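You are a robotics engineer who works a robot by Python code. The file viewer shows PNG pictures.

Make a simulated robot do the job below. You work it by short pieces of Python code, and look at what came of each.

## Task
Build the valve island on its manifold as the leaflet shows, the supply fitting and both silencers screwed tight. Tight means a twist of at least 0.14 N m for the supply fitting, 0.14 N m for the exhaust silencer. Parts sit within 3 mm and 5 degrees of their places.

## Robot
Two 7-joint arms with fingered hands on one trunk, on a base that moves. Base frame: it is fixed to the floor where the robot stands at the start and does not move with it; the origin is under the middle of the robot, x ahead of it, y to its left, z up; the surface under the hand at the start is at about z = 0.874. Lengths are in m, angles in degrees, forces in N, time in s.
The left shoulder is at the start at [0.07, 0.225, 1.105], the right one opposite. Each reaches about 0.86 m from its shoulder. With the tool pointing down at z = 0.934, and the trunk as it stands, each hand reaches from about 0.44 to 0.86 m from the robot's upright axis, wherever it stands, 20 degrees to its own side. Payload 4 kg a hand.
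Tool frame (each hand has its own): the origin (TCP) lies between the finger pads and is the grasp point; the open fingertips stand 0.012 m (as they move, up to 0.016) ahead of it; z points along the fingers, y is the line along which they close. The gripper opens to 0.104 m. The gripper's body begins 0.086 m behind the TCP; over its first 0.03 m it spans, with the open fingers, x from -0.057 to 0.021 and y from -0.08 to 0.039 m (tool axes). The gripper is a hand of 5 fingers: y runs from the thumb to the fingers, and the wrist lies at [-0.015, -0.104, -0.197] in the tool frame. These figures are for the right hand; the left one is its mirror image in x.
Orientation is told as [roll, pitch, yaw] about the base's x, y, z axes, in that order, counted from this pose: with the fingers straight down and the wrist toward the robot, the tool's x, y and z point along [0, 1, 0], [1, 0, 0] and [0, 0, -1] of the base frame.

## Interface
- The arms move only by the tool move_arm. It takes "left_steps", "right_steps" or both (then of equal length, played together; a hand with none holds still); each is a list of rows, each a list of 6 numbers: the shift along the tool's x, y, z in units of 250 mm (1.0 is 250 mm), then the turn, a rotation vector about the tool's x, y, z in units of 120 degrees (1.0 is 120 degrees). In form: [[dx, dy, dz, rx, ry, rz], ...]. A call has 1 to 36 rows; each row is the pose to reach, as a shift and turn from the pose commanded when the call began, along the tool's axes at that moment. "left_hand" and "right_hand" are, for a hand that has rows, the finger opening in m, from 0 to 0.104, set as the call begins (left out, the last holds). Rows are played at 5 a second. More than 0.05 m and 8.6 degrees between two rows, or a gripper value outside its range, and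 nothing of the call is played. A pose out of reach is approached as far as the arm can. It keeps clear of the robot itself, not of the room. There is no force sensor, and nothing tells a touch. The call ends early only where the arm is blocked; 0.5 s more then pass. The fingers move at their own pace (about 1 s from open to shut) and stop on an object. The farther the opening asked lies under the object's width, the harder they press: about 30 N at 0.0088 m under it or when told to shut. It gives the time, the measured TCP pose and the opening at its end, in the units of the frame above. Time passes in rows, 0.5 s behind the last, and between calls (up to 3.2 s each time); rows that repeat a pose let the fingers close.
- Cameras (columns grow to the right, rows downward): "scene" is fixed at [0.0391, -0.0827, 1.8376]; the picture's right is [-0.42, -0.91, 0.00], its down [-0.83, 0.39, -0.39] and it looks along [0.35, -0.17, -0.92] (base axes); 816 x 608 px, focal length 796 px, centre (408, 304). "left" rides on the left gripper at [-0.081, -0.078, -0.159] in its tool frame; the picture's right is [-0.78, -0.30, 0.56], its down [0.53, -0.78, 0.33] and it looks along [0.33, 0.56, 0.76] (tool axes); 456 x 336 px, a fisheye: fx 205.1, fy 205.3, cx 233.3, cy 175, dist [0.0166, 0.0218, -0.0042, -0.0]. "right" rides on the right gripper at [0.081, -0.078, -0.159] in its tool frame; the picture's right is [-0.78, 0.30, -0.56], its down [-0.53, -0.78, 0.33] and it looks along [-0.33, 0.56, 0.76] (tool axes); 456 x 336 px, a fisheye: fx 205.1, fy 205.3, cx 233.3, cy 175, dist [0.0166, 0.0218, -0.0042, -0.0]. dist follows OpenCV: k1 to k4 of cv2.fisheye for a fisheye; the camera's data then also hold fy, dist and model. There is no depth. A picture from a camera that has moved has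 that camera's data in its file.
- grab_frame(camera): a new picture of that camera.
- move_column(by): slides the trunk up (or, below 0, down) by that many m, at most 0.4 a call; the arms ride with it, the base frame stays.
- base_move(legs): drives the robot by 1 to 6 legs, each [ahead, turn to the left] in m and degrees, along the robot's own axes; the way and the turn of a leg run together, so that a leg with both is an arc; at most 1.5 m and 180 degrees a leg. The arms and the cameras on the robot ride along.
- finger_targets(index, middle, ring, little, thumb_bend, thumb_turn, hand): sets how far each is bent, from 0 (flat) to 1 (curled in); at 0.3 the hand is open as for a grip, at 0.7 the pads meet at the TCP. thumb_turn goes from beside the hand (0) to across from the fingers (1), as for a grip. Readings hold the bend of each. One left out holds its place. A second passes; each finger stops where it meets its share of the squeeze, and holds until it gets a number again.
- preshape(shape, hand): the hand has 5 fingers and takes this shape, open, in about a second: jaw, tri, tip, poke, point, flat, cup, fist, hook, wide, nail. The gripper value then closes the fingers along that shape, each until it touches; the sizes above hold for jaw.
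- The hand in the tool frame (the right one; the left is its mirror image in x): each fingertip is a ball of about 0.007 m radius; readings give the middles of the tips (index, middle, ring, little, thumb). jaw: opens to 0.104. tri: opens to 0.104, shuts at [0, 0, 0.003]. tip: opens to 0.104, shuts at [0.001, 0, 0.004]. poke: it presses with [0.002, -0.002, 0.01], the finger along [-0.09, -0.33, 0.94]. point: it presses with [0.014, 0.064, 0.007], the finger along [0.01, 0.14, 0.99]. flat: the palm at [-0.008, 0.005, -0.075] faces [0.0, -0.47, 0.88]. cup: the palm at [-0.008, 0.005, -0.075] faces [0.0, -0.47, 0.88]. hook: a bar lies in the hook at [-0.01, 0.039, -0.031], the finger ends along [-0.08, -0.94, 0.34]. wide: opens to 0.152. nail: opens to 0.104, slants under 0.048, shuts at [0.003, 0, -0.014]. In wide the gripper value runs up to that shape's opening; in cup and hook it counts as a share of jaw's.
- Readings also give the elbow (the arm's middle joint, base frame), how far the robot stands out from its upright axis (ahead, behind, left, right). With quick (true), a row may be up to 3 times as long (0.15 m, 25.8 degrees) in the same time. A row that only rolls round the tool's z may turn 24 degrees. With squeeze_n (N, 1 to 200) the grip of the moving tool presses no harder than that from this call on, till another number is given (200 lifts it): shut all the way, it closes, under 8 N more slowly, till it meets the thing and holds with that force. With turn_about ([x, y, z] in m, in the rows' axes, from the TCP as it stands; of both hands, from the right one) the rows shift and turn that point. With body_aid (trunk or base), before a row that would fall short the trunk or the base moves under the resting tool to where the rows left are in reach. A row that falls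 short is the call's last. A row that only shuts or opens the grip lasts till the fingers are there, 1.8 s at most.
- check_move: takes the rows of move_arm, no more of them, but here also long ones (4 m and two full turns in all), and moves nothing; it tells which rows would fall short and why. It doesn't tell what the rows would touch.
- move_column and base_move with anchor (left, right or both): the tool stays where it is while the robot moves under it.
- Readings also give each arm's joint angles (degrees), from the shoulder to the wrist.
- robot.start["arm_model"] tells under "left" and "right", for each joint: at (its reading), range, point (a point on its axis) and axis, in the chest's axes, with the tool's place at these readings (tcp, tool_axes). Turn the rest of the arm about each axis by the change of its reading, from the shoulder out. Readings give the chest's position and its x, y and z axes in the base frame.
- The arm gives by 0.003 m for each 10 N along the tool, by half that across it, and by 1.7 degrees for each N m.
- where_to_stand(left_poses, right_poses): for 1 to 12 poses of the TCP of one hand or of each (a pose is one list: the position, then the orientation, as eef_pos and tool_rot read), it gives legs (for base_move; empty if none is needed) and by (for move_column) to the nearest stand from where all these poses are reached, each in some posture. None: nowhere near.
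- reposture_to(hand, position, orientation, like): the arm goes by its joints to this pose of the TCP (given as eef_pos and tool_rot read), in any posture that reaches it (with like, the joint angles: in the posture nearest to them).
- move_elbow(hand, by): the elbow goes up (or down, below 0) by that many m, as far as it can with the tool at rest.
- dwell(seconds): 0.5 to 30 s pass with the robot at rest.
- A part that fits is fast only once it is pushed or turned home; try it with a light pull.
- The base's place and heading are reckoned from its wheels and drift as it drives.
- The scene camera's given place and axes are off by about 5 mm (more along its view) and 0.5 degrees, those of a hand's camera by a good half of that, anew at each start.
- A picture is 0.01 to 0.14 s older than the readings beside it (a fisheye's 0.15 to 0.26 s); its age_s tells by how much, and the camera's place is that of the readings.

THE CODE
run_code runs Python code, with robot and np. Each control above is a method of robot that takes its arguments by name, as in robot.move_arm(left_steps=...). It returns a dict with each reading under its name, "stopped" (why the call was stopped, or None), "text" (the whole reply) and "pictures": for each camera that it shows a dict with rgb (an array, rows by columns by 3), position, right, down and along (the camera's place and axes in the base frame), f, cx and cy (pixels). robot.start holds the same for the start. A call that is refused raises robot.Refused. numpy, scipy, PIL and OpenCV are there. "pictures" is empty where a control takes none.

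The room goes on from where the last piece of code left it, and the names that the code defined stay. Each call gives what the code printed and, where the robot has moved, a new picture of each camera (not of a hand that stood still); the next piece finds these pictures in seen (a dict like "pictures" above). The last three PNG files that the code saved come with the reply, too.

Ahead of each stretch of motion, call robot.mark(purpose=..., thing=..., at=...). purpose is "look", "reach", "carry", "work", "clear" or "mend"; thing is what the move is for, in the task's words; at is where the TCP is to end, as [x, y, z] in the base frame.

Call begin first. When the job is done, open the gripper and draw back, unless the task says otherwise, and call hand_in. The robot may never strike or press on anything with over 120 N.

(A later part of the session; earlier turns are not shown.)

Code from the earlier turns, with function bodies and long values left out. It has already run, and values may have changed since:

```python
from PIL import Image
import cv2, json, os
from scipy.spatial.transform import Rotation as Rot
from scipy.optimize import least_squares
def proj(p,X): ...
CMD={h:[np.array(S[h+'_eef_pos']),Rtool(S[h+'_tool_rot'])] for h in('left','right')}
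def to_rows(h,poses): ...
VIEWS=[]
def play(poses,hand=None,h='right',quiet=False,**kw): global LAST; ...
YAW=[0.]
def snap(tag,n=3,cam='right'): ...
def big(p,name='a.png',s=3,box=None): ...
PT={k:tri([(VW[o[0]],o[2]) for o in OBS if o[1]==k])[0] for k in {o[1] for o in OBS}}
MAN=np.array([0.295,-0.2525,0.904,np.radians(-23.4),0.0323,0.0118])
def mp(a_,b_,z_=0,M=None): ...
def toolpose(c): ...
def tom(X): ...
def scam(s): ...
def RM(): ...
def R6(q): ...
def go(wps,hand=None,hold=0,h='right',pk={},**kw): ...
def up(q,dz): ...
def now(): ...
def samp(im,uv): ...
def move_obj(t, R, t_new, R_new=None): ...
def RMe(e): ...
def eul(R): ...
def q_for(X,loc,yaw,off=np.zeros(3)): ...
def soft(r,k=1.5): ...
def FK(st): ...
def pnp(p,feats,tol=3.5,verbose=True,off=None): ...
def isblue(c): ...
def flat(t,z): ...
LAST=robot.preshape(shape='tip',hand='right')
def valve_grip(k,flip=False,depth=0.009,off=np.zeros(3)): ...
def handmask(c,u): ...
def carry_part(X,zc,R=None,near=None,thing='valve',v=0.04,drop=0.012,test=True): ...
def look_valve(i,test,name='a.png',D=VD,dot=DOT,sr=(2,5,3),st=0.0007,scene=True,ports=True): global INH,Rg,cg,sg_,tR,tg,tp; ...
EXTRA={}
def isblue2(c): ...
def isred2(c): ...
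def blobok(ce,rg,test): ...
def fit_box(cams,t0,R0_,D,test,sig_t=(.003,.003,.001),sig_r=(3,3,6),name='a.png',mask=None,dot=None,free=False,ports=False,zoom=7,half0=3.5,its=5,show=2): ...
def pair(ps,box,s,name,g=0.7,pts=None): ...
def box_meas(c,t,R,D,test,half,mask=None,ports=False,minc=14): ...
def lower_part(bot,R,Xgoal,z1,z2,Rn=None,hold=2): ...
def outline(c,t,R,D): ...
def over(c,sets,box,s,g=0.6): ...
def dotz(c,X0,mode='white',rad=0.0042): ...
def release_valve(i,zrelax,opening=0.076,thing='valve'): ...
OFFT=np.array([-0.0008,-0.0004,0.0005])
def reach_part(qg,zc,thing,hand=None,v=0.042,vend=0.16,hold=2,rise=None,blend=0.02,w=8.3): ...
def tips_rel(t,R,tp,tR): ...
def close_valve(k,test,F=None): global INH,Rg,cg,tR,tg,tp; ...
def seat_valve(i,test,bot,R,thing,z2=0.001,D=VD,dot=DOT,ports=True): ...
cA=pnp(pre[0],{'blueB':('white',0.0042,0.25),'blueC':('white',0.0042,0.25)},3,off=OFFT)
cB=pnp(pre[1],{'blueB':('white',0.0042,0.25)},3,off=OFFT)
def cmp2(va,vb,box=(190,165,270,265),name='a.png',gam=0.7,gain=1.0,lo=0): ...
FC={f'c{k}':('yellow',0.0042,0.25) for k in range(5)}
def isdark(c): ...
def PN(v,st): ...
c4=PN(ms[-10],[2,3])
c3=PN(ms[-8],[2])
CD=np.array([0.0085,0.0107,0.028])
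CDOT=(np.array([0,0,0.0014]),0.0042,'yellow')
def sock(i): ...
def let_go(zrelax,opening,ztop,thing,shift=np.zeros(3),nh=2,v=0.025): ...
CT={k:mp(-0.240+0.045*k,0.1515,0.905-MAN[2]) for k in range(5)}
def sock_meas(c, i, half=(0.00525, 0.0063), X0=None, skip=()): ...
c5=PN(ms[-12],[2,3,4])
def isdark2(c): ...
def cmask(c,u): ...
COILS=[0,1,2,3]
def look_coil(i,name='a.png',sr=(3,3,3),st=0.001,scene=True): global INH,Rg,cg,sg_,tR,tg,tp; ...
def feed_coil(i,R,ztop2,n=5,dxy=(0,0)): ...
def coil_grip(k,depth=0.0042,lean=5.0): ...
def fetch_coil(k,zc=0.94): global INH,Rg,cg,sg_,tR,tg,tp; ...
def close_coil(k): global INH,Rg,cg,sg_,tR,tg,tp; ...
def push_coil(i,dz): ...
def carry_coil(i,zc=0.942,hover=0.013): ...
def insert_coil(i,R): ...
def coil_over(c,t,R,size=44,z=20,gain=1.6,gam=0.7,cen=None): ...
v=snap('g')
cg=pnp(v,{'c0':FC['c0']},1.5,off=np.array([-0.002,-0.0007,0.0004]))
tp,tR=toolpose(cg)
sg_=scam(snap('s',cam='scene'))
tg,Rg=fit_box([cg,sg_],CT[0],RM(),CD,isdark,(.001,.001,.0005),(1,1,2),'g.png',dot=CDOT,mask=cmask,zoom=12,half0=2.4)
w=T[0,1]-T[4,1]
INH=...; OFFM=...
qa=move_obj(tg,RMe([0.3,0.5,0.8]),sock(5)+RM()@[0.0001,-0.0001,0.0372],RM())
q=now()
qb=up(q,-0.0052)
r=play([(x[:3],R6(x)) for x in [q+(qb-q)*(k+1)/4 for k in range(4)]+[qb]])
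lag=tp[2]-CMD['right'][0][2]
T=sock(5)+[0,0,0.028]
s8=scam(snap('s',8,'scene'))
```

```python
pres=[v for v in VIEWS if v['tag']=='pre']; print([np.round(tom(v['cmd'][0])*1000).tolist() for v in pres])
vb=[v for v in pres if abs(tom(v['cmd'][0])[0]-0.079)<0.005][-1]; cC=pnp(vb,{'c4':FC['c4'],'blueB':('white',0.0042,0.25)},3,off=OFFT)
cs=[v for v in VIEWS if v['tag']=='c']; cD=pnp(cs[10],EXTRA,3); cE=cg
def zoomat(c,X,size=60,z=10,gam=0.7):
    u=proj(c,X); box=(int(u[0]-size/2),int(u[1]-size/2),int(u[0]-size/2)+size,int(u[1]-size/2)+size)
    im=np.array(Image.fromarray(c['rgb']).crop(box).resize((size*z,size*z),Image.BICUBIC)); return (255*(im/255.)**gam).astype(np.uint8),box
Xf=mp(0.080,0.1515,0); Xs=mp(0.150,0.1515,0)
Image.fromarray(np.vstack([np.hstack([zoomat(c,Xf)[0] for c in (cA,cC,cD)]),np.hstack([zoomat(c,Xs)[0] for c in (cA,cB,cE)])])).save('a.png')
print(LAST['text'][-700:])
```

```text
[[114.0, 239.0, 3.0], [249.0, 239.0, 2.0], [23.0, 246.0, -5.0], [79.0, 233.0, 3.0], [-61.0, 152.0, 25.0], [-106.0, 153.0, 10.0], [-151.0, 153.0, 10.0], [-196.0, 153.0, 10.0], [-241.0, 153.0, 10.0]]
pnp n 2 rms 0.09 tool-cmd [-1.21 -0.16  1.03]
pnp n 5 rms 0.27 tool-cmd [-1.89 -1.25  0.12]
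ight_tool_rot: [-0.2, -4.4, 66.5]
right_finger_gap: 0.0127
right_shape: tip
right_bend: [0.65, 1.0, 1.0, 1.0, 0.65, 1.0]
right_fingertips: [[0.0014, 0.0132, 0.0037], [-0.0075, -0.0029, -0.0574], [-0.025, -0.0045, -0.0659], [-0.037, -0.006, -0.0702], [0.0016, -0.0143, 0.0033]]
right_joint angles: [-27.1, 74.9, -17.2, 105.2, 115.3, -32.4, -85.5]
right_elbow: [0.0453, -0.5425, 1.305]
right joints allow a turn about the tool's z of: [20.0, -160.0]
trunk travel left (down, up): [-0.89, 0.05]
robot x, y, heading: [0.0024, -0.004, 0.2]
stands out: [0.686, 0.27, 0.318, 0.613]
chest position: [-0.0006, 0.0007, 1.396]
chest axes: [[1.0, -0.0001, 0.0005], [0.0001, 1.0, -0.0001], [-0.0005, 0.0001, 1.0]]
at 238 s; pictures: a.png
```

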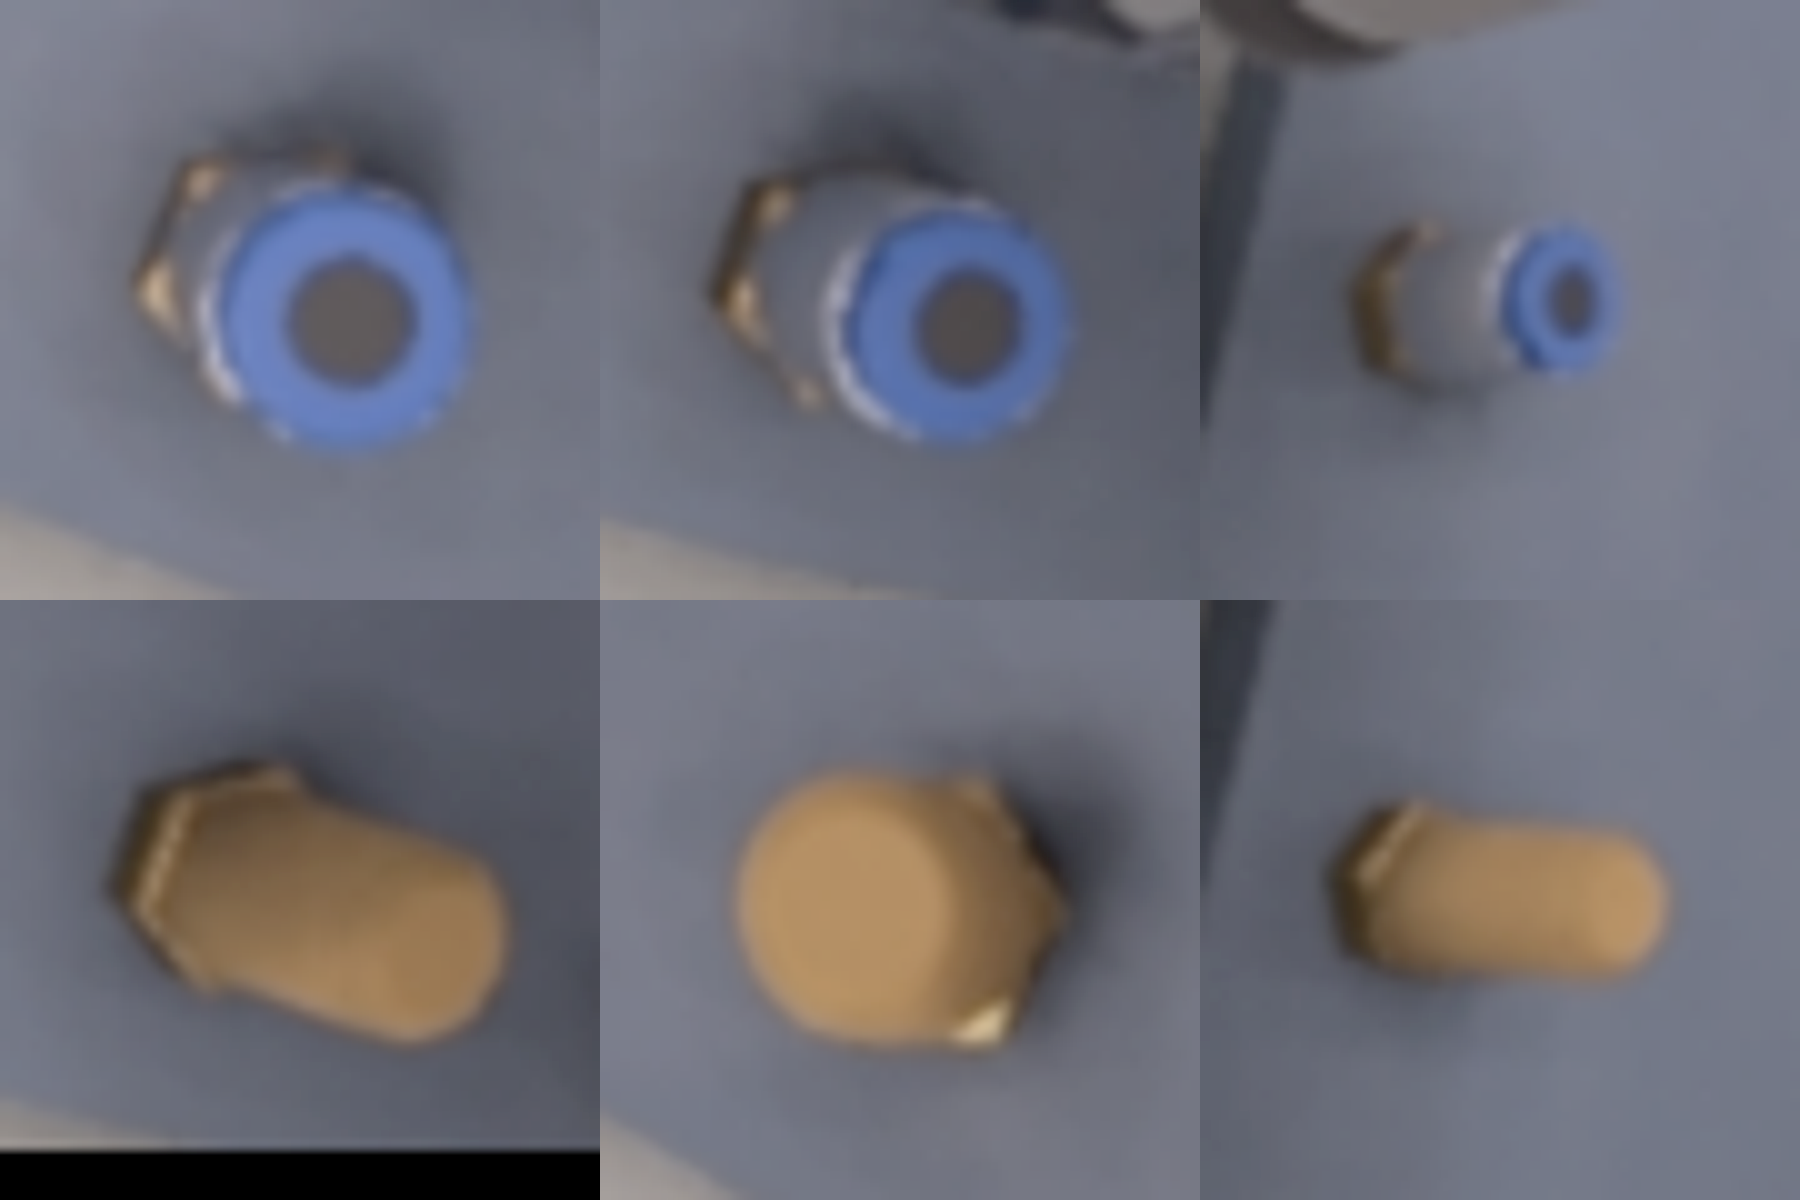

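```python
from scipy.spatial import ConvexHull
NA=48; ANG=np.linspace(0,2*np.pi,NA,endpoint=False)
def rev_pts(prof): return np.vstack([np.c_[r*np.cos(ANG),r*np.sin(ANG),np.full(NA,z)] for r,z in prof])
def rev_meas(c,t,R,prof,test,half,mask=None,skip_last=True,minc=14):
    P=rev_pts(prof); U=proj(c,t+P@R.T); H=ConvexHull(U).vertices; cen=U[H].mean(0); im=c['rgb'].astype(float); M=[];ALL=[]
    for i,j in zip(H,np.roll(H,-1)):
        if skip_last and i//NA==len(prof)-1 and j//NA==len(prof)-1: continue
        L=np.linalg.norm(U[j]-U[i]); d=(U[j]-U[i])/max(L,1e-9); n=np.array([d[1],-d[0]]); n*=np.sign(n@(U[i]-cen))
        if L<1.5 and i%2: continue
        k=max(1,int(L/1.5))
        for s in (np.arange(k)+.5)/k:
            u=proj(c,t+R@(P[i]*(1-s)+P[j]*s)); ALL.append(u)
            if not(4<u[0]<im.shape[1]-4 and 4<u[1]<im.shape[0]-4) or (mask is not None and mask(c,u)): continue
            for hf in (half,1.9):
                s_=np.linspace(-hf,hf,25); I=np.mean([samp(im,u+q*d+s_[:,None]*n) for q in(-.5,0,.5)],0); F=I[:2].mean(0);B=I[-2:].mean(0)
                if not test(F) or test(B) or np.linalg.norm(F-B)<minc: continue
                al=(I-B)@(F-B)/((F-B)@(F-B)); off=np.linalg.norm(I-B-al[:,None]*(F-B),axis=1).max()/np.linalg.norm(F-B)
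                if al.max()>1.2 or al.min()<-0.2 or off>0.35: continue
                kk=np.argmax(-np.gradient(al))
                if kk<3 or kk>21: continue
                M.append((i,j,s,n,u+(-hf+np.clip(al,0,1).mean()*2*hf)*n)); break
    return M,ALL
def rev_fit(cams,t0,R0,prof0,test,sig_t=(.002,.002,.002),sig_r=0.2,free=0,name='a.png',mask=None,skip_last=True,half0=3.5,zoom=12,show=3,dot=None,dcam=0,quiet=False):
    prof0=np.array(prof0,float); npf=prof0.size; nc=len(cams); x=np.zeros(5+npf+nc+2*nc); Rm=RM(); t,R,prof=t0.copy(),R0.copy(),prof0.copy()
    def pose(x):
        d=x[5:5+npf].reshape(-1,2).copy(); d[0,1]=0
        return t0+Rm@x[:3],Rot.from_rotvec(Rm@[x[3],x[4],0]).as_matrix()@R0,prof0+d
    for it in range(5):
        E=[(c,)+rev_meas(c,t,R,prof,test,half0 if it<2 else 2.4,mask,skip_last) for c in cams]; Dt=[]
        if dot is not None:
            for k,c in enumerate(cams):
                X=t+R@[0,0,dot[1]]; u=proj(c,X)
                if mask is not None and mask(c,u): continue
                u2=dot[0](c,X)
                if u2 is not None and np.linalg.norm(u2-u)<5: Dt.append((k,u2))
        def f(x):
            tt,RR,pp=pose(x); P=rev_pts(pp); sh=x[5+npf+nc:].reshape(nc,2)
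            res=[x[:3]/sig_t,x[3:5]/np.radians(sig_r),x[5:5+npf]/(free or 1e-6),x[5+npf:5+npf+nc]/0.15,sh.ravel()/(dcam or 1e-4)]
            for k,(c,M,_) in enumerate(E):
                if M:
                    X=np.array([P[m[0]]*(1-m[2])+P[m[1]]*m[2] for m in M])
                    res.append(soft((((proj(c,tt+X@RR.T)+sh[k]-np.array([m[4] for m in M]))*np.array([m[3] for m in M])).sum(1)+x[5+npf+k])/0.35,3 if it<1 else 1.5))
            for k,u in Dt: res.append(soft((proj(cams[k],tt+RR@[0,0,dot[1]])+sh[k]-u)/0.2,5))
            return np.concatenate(res)
        r=least_squares(f,x,x_scale=[1e-3]*3+[1e-2]*2+[1e-3 if free else 1e-6]*npf+[.3]*nc+[dcam or 1e-4]*(2*nc)); x=r.x; t,R,prof=pose(x)
    sd=np.sqrt(np.diag(np.linalg.inv(r.jac.T@r.jac))); ax=Rm.T@R[:,2]
    if not quiet: print('rev m',(tom(t)*1000).round(2),'z',t[2].round(4),'lean(a,b)',np.degrees(ax[:2]).round(1),'n',[len(e[1]) for e in E],'dots',len(Dt),'med',np.median(np.abs(r.fun[5+npf+3*nc:])).round(2),'sd',(sd[:3]*1000).round(2),np.degrees(sd[3:5]).round(1),(prof*1000).round(2).tolist() if free else '')
    if name:
        ims=[]
        for c,M,ALL in E[:show]:
            size=600//zoom; u=proj(c,t+R@[0,0,-0.012]); box=(int(u[0]-size/2),int(u[1]-size/2),int(u[0]-size/2)+size,int(u[1]-size/2)+size)
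            im=np.array(Image.fromarray(c['rgb']).crop(box).resize((size*zoom,size*zoom),Image.BICUBIC)); im=(255*(im/255.)**0.75).astype(np.uint8)
            pt=lambda uv,col,r=1:cv2.circle(im,(int((uv[0]-box[0])*zoom),int((uv[1]-box[1])*zoom)),r,col,-1)
            for u in ALL: pt(u,(255,0,0),2)
            for m in M: pt(m[4],(255,255,0),1)
            pt(proj(c,t),(255,0,0),2); ims.append(im)
        Image.fromarray(np.hstack(ims)).save(name)
    return t,R,prof
def isbrass(c): return (c[...,0]>1.45*c[...,2])&(c[...,0]>1.12*c[...,1])&(c[...,0]>35)
SCs=scam(dict(rgb=np.array(Image.open('/workdir/runs/start0/a.png').convert('RGB')))) if False else None
SP0=[(0.0065,0),(0.0085,-0.004),(0.0085,-0.026)]
s1=rev_fit([cA,cB,cE,cC],mp(0.150,0.1515,0.913-MAN[2]),np.eye(3),SP0,isbrass,free=0.002,name='k1.png',dcam=0.5)
s2=rev_fit([cA,cB,cC],mp(0.220,0.1515,0.913-MAN[2]),np.eye(3),SP0,isbrass,free=0.002,name='k2.png',dcam=0.5)
def darkdot(c,X):
    u=proj(c,X); rr=0.0042*c['f']/np.linalg.norm(X-c['position'])+1.2; im=c['rgb'].astype(float)
    for _ in range(4):
        g=np.mgrid[-rr:rr+.01:0.25,-rr:rr+.01:0.25].reshape(2,-1).T; g=g[(g**2).sum(1)<rr*rr]; I=samp(im,u+g); b=I[:,2]-I[:,0]
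        hi,lo=np.percentile(b,90),np.percentile(b,10)
        if hi-lo<20: return None
        w=np.clip((hi-b)/(hi-lo)-0.25,0,0.5); u=u+(w[:,None]*g).sum(0)/w.sum()
    return u
FP0=[(0.008,0),(0.008,-0.003)]
f1=rev_fit([cA,cC,cD,c4],mp(0.080,0.1515,0.909-MAN[2]),np.eye(3),FP0,isblue,free=0.002,name='k3.png',dcam=0.5,dot=(darkdot,0.0003),skip_last=False)
Image.fromarray(np.vstack([np.array(Image.open(f'k{k}.png')) for k in (1,2,3)])).save('a.png')
```

```text
rev m [149.76 150.9   19.88] z 0.9134 lean(a,b) [-0.  -0.1] n [34, 31, 32, 34] dots 0 med 0.17 sd [0.26 0.23 0.6 ] [0.2 0.2] [[6.9, 0.0], [8.27, -2.62], [9.29, -26.01]]
rev m [219.54 150.94  22.5 ] z 0.9161 lean(a,b) [-0. -0.] n [25, 21, 30] dots 0 med 0.25 sd [0.57 0.28 0.79] [0.2 0.2] [[5.02, 0.0], [8.2, -5.25], [9.35, -26.0]]
rev m [ 79.93 151.5   12.24] z 0.9058 lean(a,b) [0. 0.] n [34, 21, 15, 17] dots 4 med 0.35 sd [0.3  0.26 0.57] [0.2 0.2] [[9.25, 0.0], [8.35, -4.69]]
at 238 s; pictures: k2.png, k3.png, a.png
```

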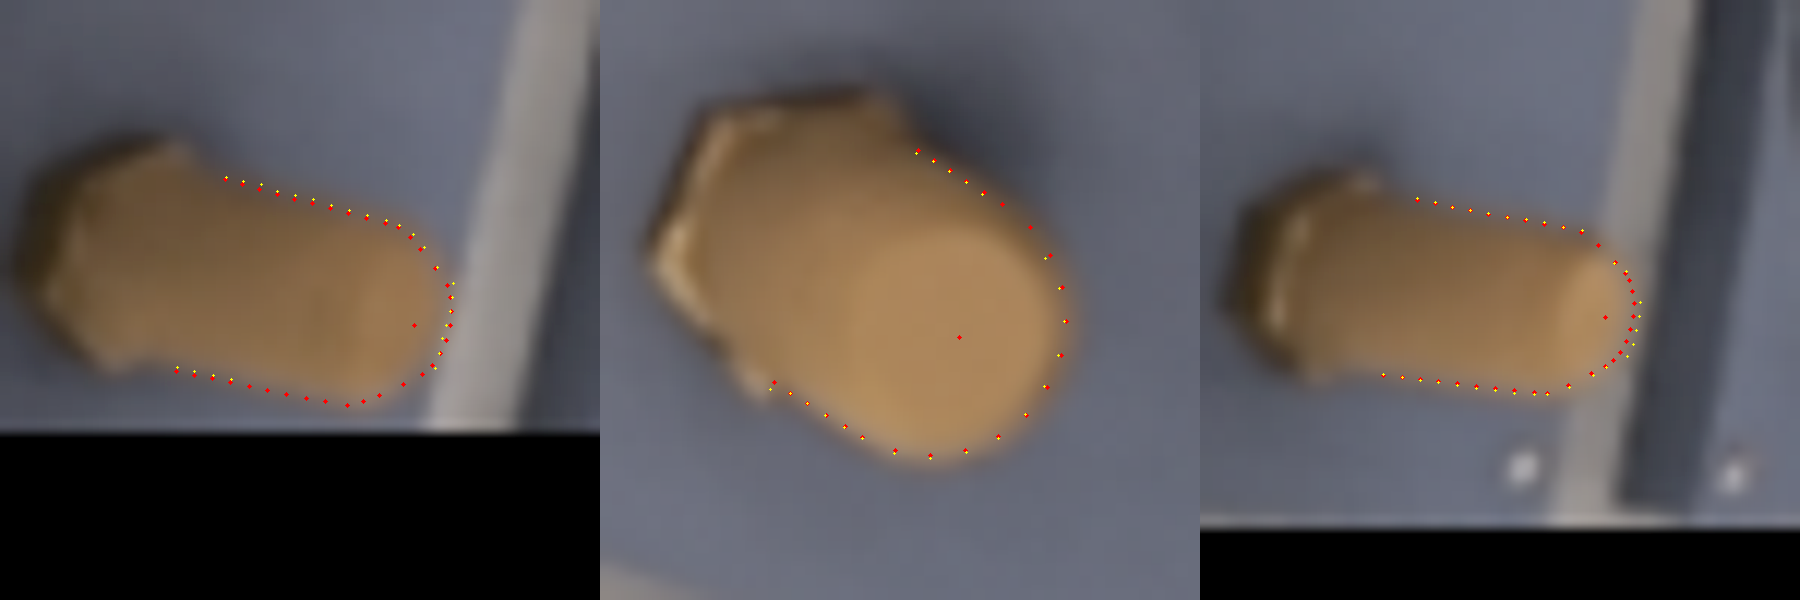

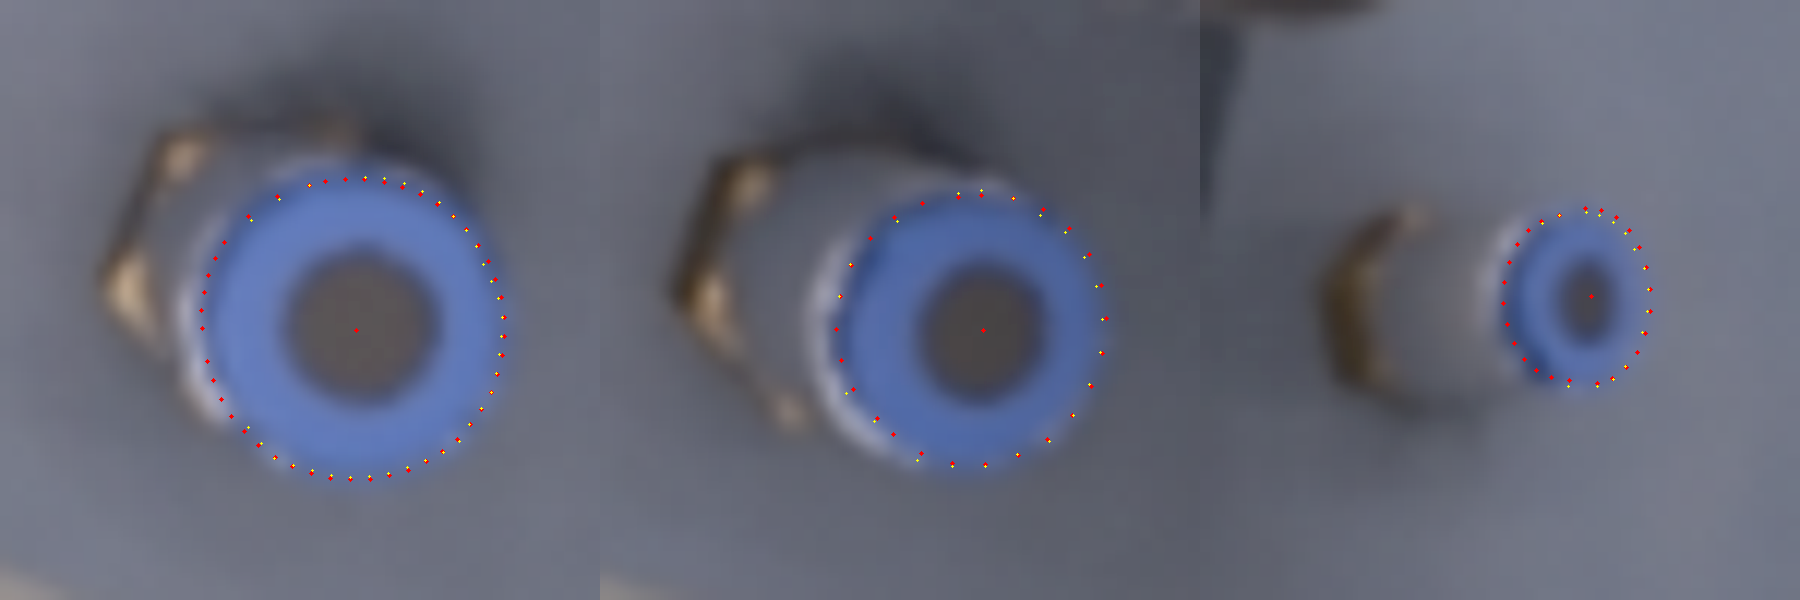

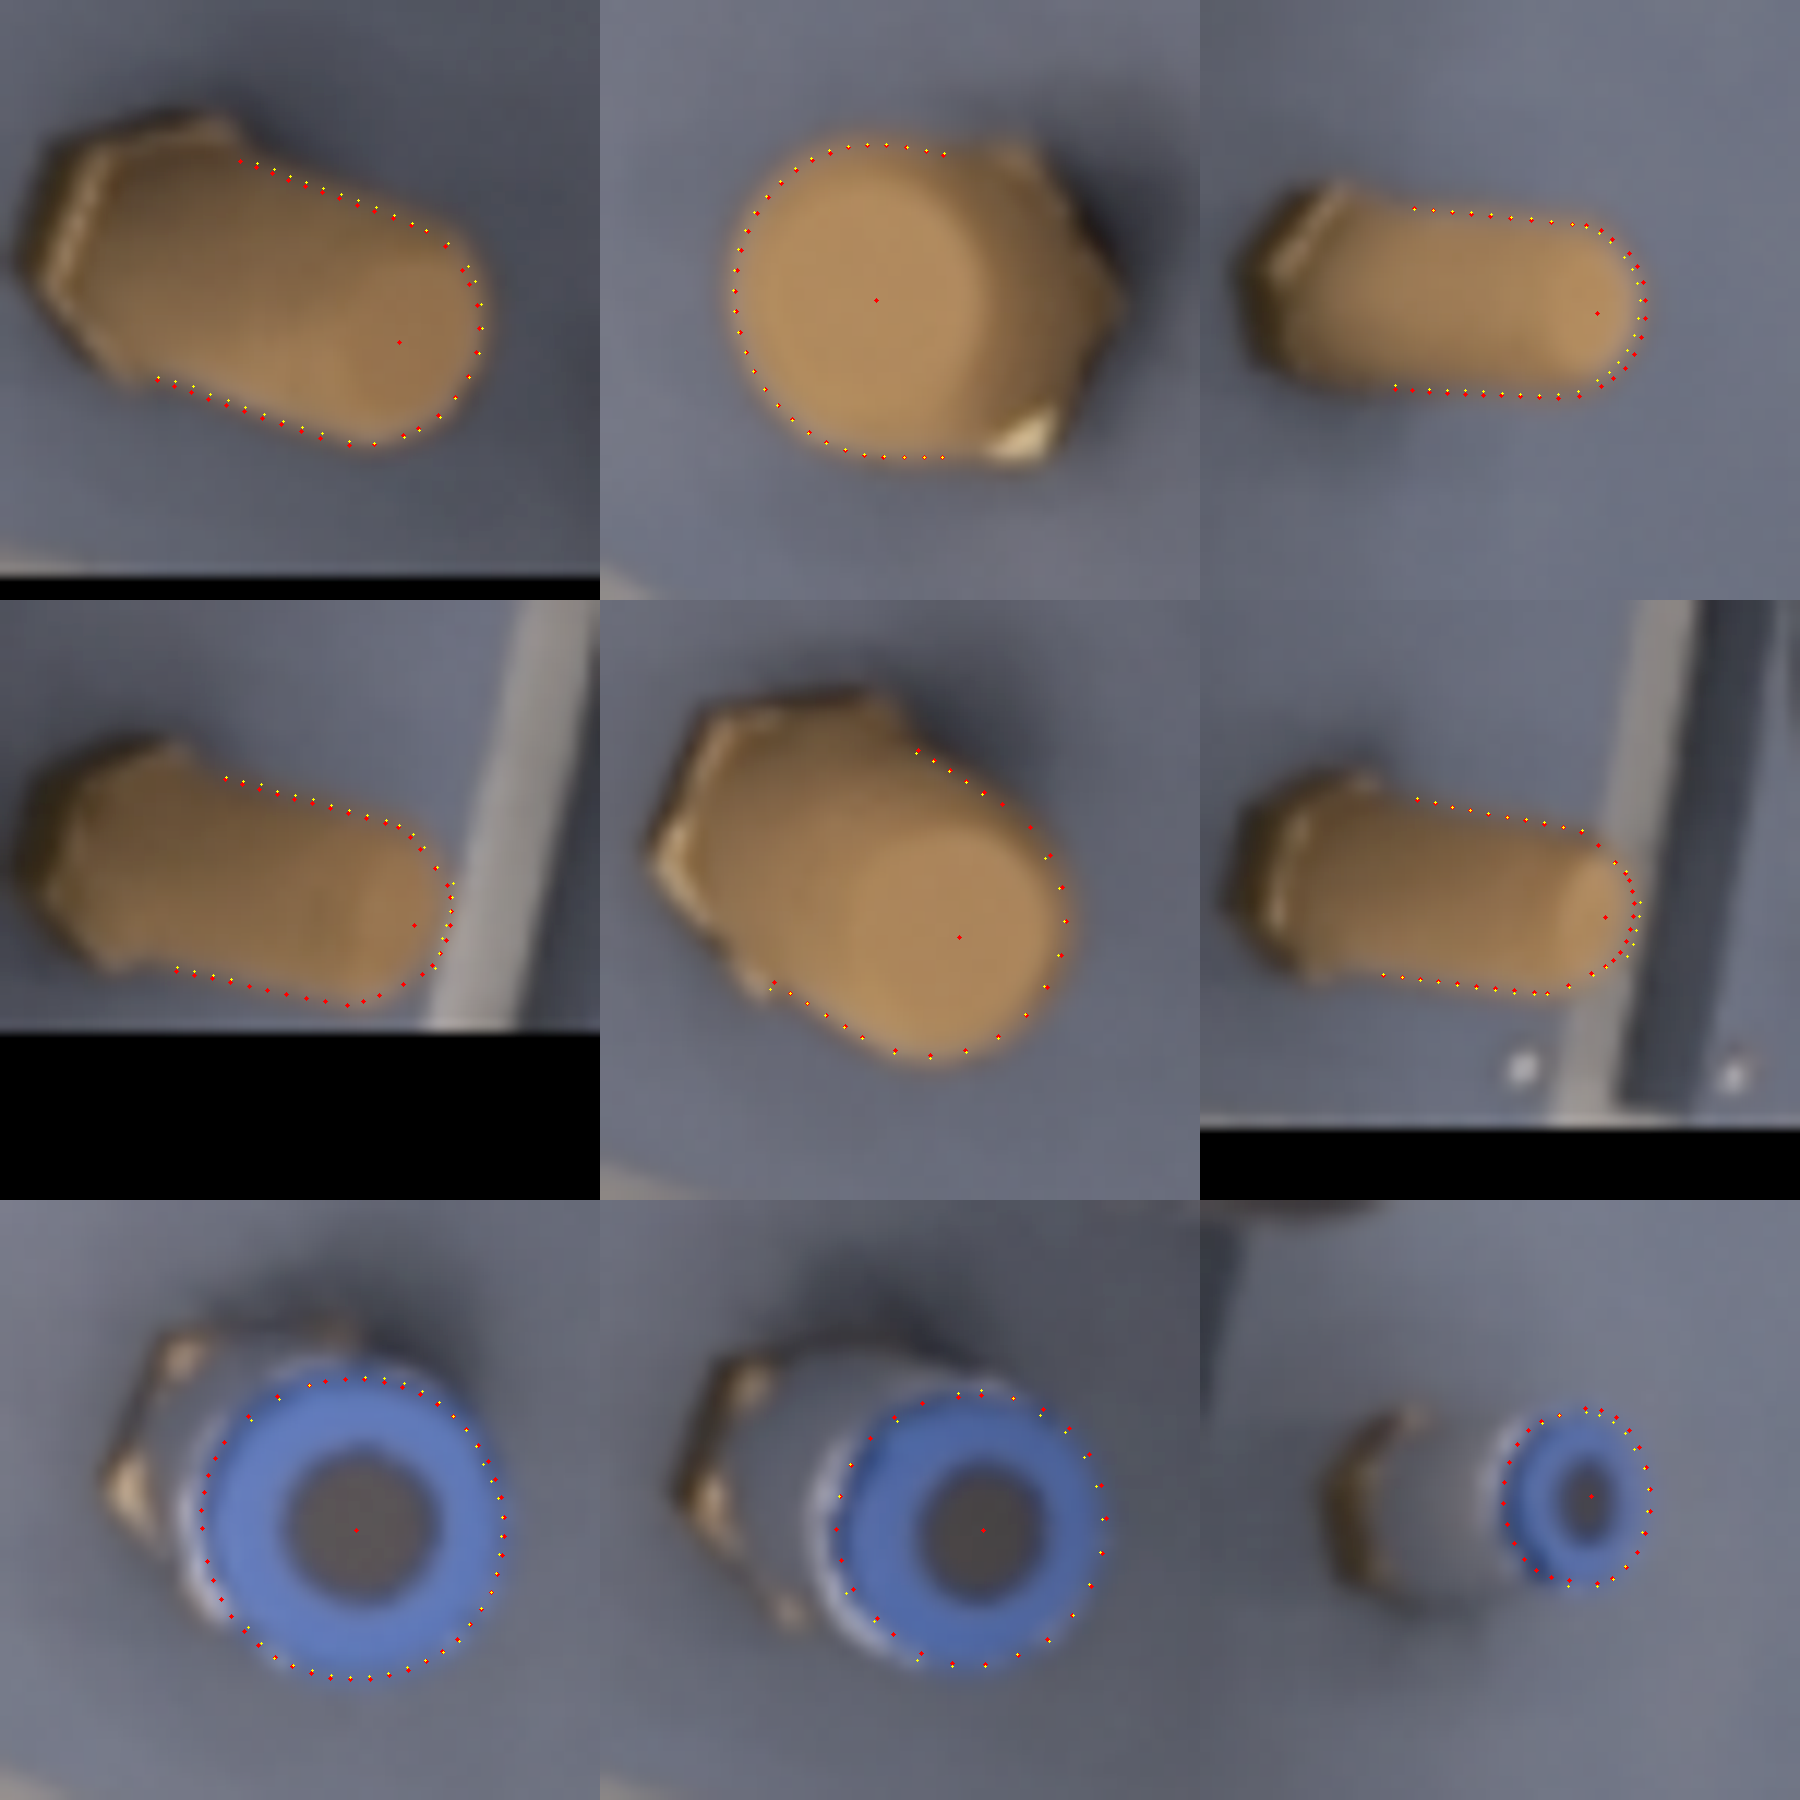

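```python
def port_meas(c,X0,r0=0.0064):
    im=c['rgb'].astype(float).mean(2,keepdims=True).repeat(3,2); Rm=RM(); d=np.zeros(2); r=r0
    for it in range(3):
        pts=[]
        for an in np.linspace(0,2*np.pi,36,endpoint=False):
            s=np.linspace(-0.002,0.002,21); e=np.array([np.cos(an),np.sin(an)]); P=np.c_[d+(r+s)[:,None]*e,np.zeros(21)]
            I=samp(im,proj(c,X0+P@Rm.T))[:,0]; g=np.gradient(I); k=np.argmax(g)
            if I[-2:].mean()-I[:k+1].min()<15 or k<2 or k>18: continue
            lo,hi=max(k-5,0),min(k+6,21); w=np.clip(g[lo:hi],0,None); pts.append(d+(r+(w*s[lo:hi]).sum()/w.sum())*e)
        pts=np.array(pts)
        if len(pts)<8: return None
        rr=least_squares(lambda x:np.r_[soft((np.linalg.norm(pts-x[:2],axis=1)-x[2])/0.0002,1.5),(x[2]-r0)/0.0003],np.r_[d,r],x_scale=1e-3); d,r=rr.x[:2],rr.x[2]
    return np.round(tom(X0)[:2]*1000+d*1000,2),round(r*1000,2),len(pts)
PO={'R':mp(0.135,0.0405,0),'L':mp(-0.135,0.0405,0),'F':mp(-0.135,-0.011,0)}
sg_=scam(snap('s',6,'scene'))
cv={'st4':cD,'st5':cE,'m25':c4,'m27':c3,'m23':c5,'c0':pnp(cs[0],EXTRA,3),'c4':pnp(cs[4],EXTRA,3),'sc':sg_}
for k,X in PO.items():
    for n,c in cv.items():
        u=proj(c,X)
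        if 10<u[0]<c['rgb'].shape[1]-10 and 10<u[1]<c['rgb'].shape[0]-10 and not handmask(c,u): print(k,n,port_meas(c,X))
for k,X in PO.items():
    for y0,y1 in ((150,-60),(170,-90),(130,-110)):
        W=[up(now(),0.04),np.r_[X+[0,0,0.07],66,0,0],np.r_[X+[0,0,0.07],y0,0,0]]+[np.r_[X+[0,0,0.03],y,0,0] for y in np.arange(y0,y1-1,-10)]
        tx=robot.check_move(right_steps=to_rows('right',[(x[:3],R6(x)) for x in W[:36]]))['text']; print(k,y0,y1,len(W),tx[:230].replace('\n',' | '))
```

```text
pnp n 3 rms 0.26 tool-cmd [-1.3  -0.96  0.26]
pnp n 4 rms 0.22 tool-cmd [-1.03 -0.7   0.41]
R st4 (array([135.12,  40.51]), np.float64(6.16), 36)
R st5 (array([134.73,  40.31]), np.float64(6.06), 36)
R sc (array([134.78,  40.52]), np.float64(6.32), 36)
L st4 (array([-132.39,   41.64]), np.float64(6.29), 18)
L st5 None
L m25 (array([-134.65,   40.32]), np.float64(6.03), 36)
L m27 (array([-134.7,   40.5]), np.float64(6.01), 36)
L m23 (array([-134.62,   40.41]), np.float64(5.96), 36)
L c0 (array([-133.99,   40.29]), np.float64(5.82), 36)
L c4 (array([-133.88,   40.63]), np.float64(5.53), 36)
L sc (array([-135.11,   40.59]), np.float64(6.29), 36)
F st4 None
F st5 None
F m25 (array([-134.52,  -11.65]), np.float64(6.13), 36)
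F m27 (array([-134.4 ,  -11.54]), np.float64(6.15), 36)
F m23 (array([-134.21,  -11.7 ]), np.float64(6.05), 36)
F c0 (array([-134.16,  -11.3 ]), np.float64(5.99), 36)
F c4 (array([-133.73,  -11.39]), np.float64(5.67), 36)
F sc (array([-134.95,  -11.85]), np.float64(6.78), 15)
R 150 -60 25 every row is in reach | right fingertips at the last pose, as now bent (base frame): [[0.286, -0.402, 0.92], [0.271, -0.393, 0.982], [0.255, -0.401, 0.99], [0.244, -0.405, 0.994], [0.272, -0.378, 0.921]]
R 170 -90 30 every row is in reach | right fingertips at the last pose, as now bent (base frame): [[0.28, -0.404, 0.92], [0.271, -0.388, 0.982], [0.254, -0.387, 0.99], [0.242, -0.385, 0.994], [0.28, -0.376, 0.921]]
R 130 -110 28 every row is in reach | right fingertips at the last pose, as now bent (base frame): [[0.276, -0.404, 0.92], [0.273, -0.386, 0.982], [0.257, -0.379, 0.99], [0.246, -0.373, 0.994], [0.285, -0.378, 0.921]]
L 150 -60 25 every row is in reach | right fingertips at the last pose, as now bent (base frame): [[0.394, -0.154, 0.92], [0.378, -0.145, 0.982], [0.363, -0.153, 0.99], [0.351, -0.157, 0.994], [0.38, -0.13, 0.921]]
L 170 -90 30 every row is in reach | right fingertips at the last pose, as now bent (base frame): [[0.387, -0.157, 0.92], [0.378, -0.141, 0.982], [0.361, -0.14, 0.99], [0.349, -0.138, 0.994], [0.387, -0.129, 0.921]]
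L 130 -110 28 right hand would fall short: row 27, 28 (row 27: the arm would meet the robot's body; short by 0.0 m and 10.0 degrees; another posture of the arm reaches the last pose; with body_aid the robot looks for a place from which the rows
F 150 -60 25 every row is in reach | right fingertips at the last pose, as now bent (base frame): [[0.346, -0.134, 0.92], [0.331, -0.125, 0.982], [0.315, -0.132, 0.99], [0.304, -0.137, 0.994], [0.332, -0.11, 0.921]]
F 170 -90 30 right hand would fall short: row 30 (row 30: the arm would meet the robot's body; short by 0.0 m and 3.0 degrees; the last pose is in reach with the trunk moved by -0.1 m; with body_aid the robot looks for a place from which the r
F 130 -110 28 right hand would fall short: row 26, 27, 28 (row 26: the arm would meet the robot's body; short by 0.0 m and 3.0 degrees; another posture of the arm reaches the last pose; with body_aid the robot looks for a place from which the r
at 238 s; pictures: scene
```

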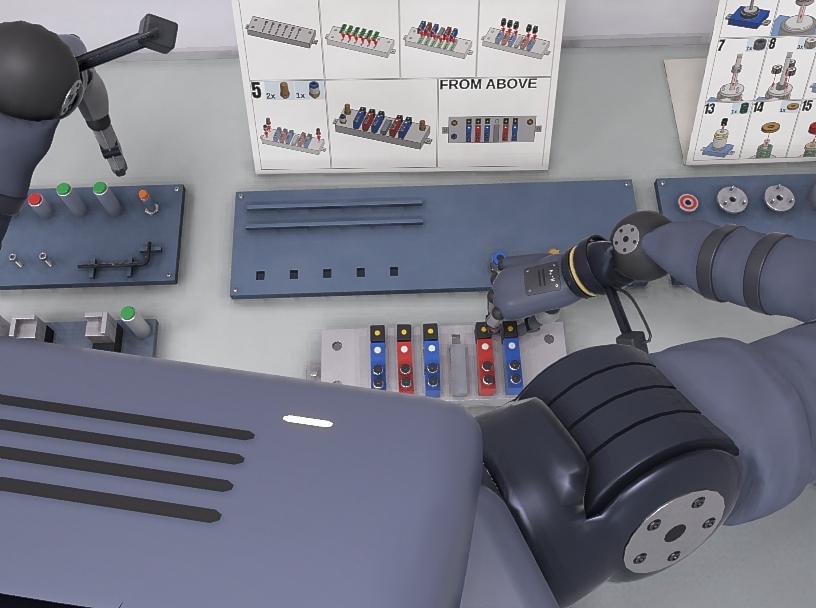

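```python
PO={'R':mp(0.1349,0.04045,0),'L':mp(-0.1349,0.0405,0),'F':mp(-0.1348,-0.0116,0)}
let_go(0.9195,0.0205,0.956,'coil',shift=RM()@[0.001,0,0])
robot.mark(purpose='reach',thing='exhaust silencer',at=list(map(float,mp(0.150,0.151,0.908-MAN[2]))))
LAST=robot.preshape(shape='tri',hand='right'); print(LAST['right_fingertips'],LAST['right_finger_gap'])
S1=mp(0.1499,0.1512,0.914-MAN[2]); S2=mp(0.2199,0.1512,0.914-MAN[2]); FT0=mp(0.080,0.1515,0.906-MAN[2])
for y in (60,80,100,120):
    W=[np.r_[S1+[0,0,0.04],y,0,0],np.r_[S1-[0,0,0.006],y,0,0]]
    print(y,robot.check_move(right_steps=to_rows('right',[(x[:3],R6(x)) for x in W]))['text'][:150].replace('\n',' | '))
```

```text
t 239.5 pos [0.3057, -0.3442, 0.9563] rot [-0.2, -4.3, 66.3] gap 0.0193 stopped None
  cmd [ 0.3049 -0.3447  0.956 ] [-0.02 -4.55 66.36] tips [-0.0001, 0.018, 0.0044] [0.001, -0.0171, 0.0033] q [-39.9, 85.2, -7.8, 110.6, 127.2, -26.7, -89.8]
[[0.0075, 0.0591, 0.0028], [-0.0094, 0.0538, 0.0054], [-0.0247, -0.0079, -0.0559], [-0.0361, -0.0085, -0.0626], [0.0012, -0.0594, 0.0023]] 0.0962
60 every row is in reach | right fingertips at the last pose, as now bent (base frame): [[0.397, -0.394, 0.905], [0.41, -0.406, 0.904], [0.393, -0.468, 0.9
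80 every row is in reach | right fingertips at the last pose, as now bent (base frame): [[0.377, -0.39, 0.905], [0.393, -0.397, 0.904], [0.398, -0.46, 0.96
100 every row is in reach | right fingertips at the last pose, as now bent (base frame): [[0.357, -0.393, 0.905], [0.374, -0.393, 0.904], [0.401, -0.452, 0.
120 every row is in reach | right fingertips at the last pose, as now bent (base frame): [[0.339, -0.403, 0.905], [0.355, -0.397, 0.904], [0.4, -0.443, 0.96
at 240 s; pictures: scene, right
```

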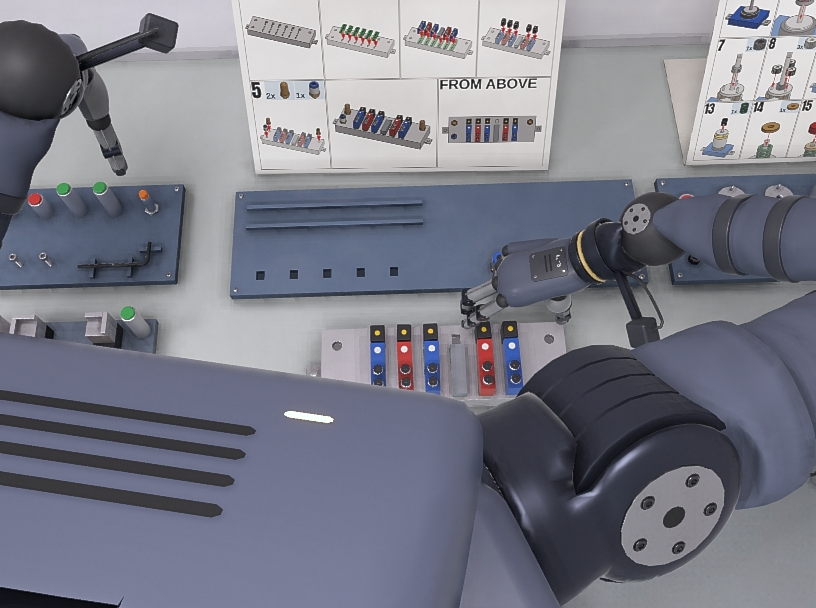

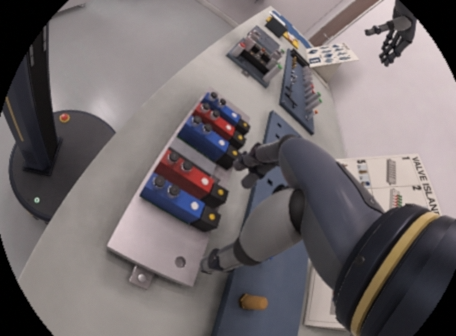

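```python
OFFR=np.array([-0.0012,-0.0008,0.0005]); TRIC=np.array([-0.0003,0,0.003])
qg=q_for(S1-[0,0,0.010],TRIC,85,OFFR); qh=up(qg,0.021); q1=qg.copy(); q1[2]=0.952
robot.mark(purpose='reach',thing='exhaust silencer',at=list(map(float,qg[:3])))
go([q1,qh],hand=0.032,hold=2,pk=dict(v=0.035,acc=0.4,vend=0.25,blend=0.015),squeeze_n=10)
print(LAST['right_fingertips'])
PT['fit']=FT0+[0,0,0.0003]
for i in (0,1,2,4,5): PT[f'm{i}']=sock(i)+RM()@[0,0.0001,0.0298]
MF={f'm{i}':('yellow',0.0042,0.4) for i in (0,1,2,4,5)}; MF.update(EXTRA)
v=snap('pre'); cg=pnp(v,MF,3,off=OFFR); tp,tR=toolpose(cg); sg_=scam(snap('s',cam='scene'))
for o in cg['ob']: print(o[0],(proj(cg,PT[o[0]])-o[1]).round(2),end=' ')
SP=np.array([(0.0066,0),(0.00825,-0.0032),(0.0093,-0.026)])
tg,Rg,_=rev_fit([cg,sg_],S1,np.eye(3),SP,isbrass,sig_t=(.001,.001,.001))
print('in tool',tR.T@(tg-tp)*1000); big(v,'b.png',3); big(sg_,'c.png',8,(470,190,660,330))
```

```text
t 242.5 pos [0.3755, -0.4473, 0.9264] rot [0.1, -0.2, 85.2] gap 0.0323 stopped None
  cmd [ 0.3759 -0.4482  0.9275] [ 0.  0. 85.] tips [0.0088, 0.0219, 0.0037] [-0.0001, -0.0227, 0.0029] q [3.8, 64.3, -22.2, 76.4, 107.0, -71.8, -102.4]
[[0.0088, 0.0219, 0.0037], [-0.0091, 0.0228, 0.0042], [-0.0241, -0.0065, -0.0551], [-0.0361, -0.0085, -0.0626], [-0.0001, -0.0227, 0.0029]]
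pnp n 10 rms 0.2 tool-cmd [-1.76 -0.96 -0.42]
m0 [ 0.09 -0.11] m1 [-0.02 -0.03] m2 [-0.13 -0.05] m4 [-0.08  0.  ] m5 [-0.04  0.08] v0 [-0.52  0.56] v1 [-0.12 -0.16] v4 [-0.07 -0.02] v5 [-0.17  0.07] v2 [0.27 0.06] rev m [149.91 152.13  19.8 ] z 0.9134 lean(a,b) [0. 0.] n [26, 15] dots 0 med 0.34 sd [0.16 0.13 0.36] [0.2 0.2] 
in tool [-1.7221 -0.1079 13.7033]
at 243 s; pictures: scene, right, a.png, b.png, c.png
```

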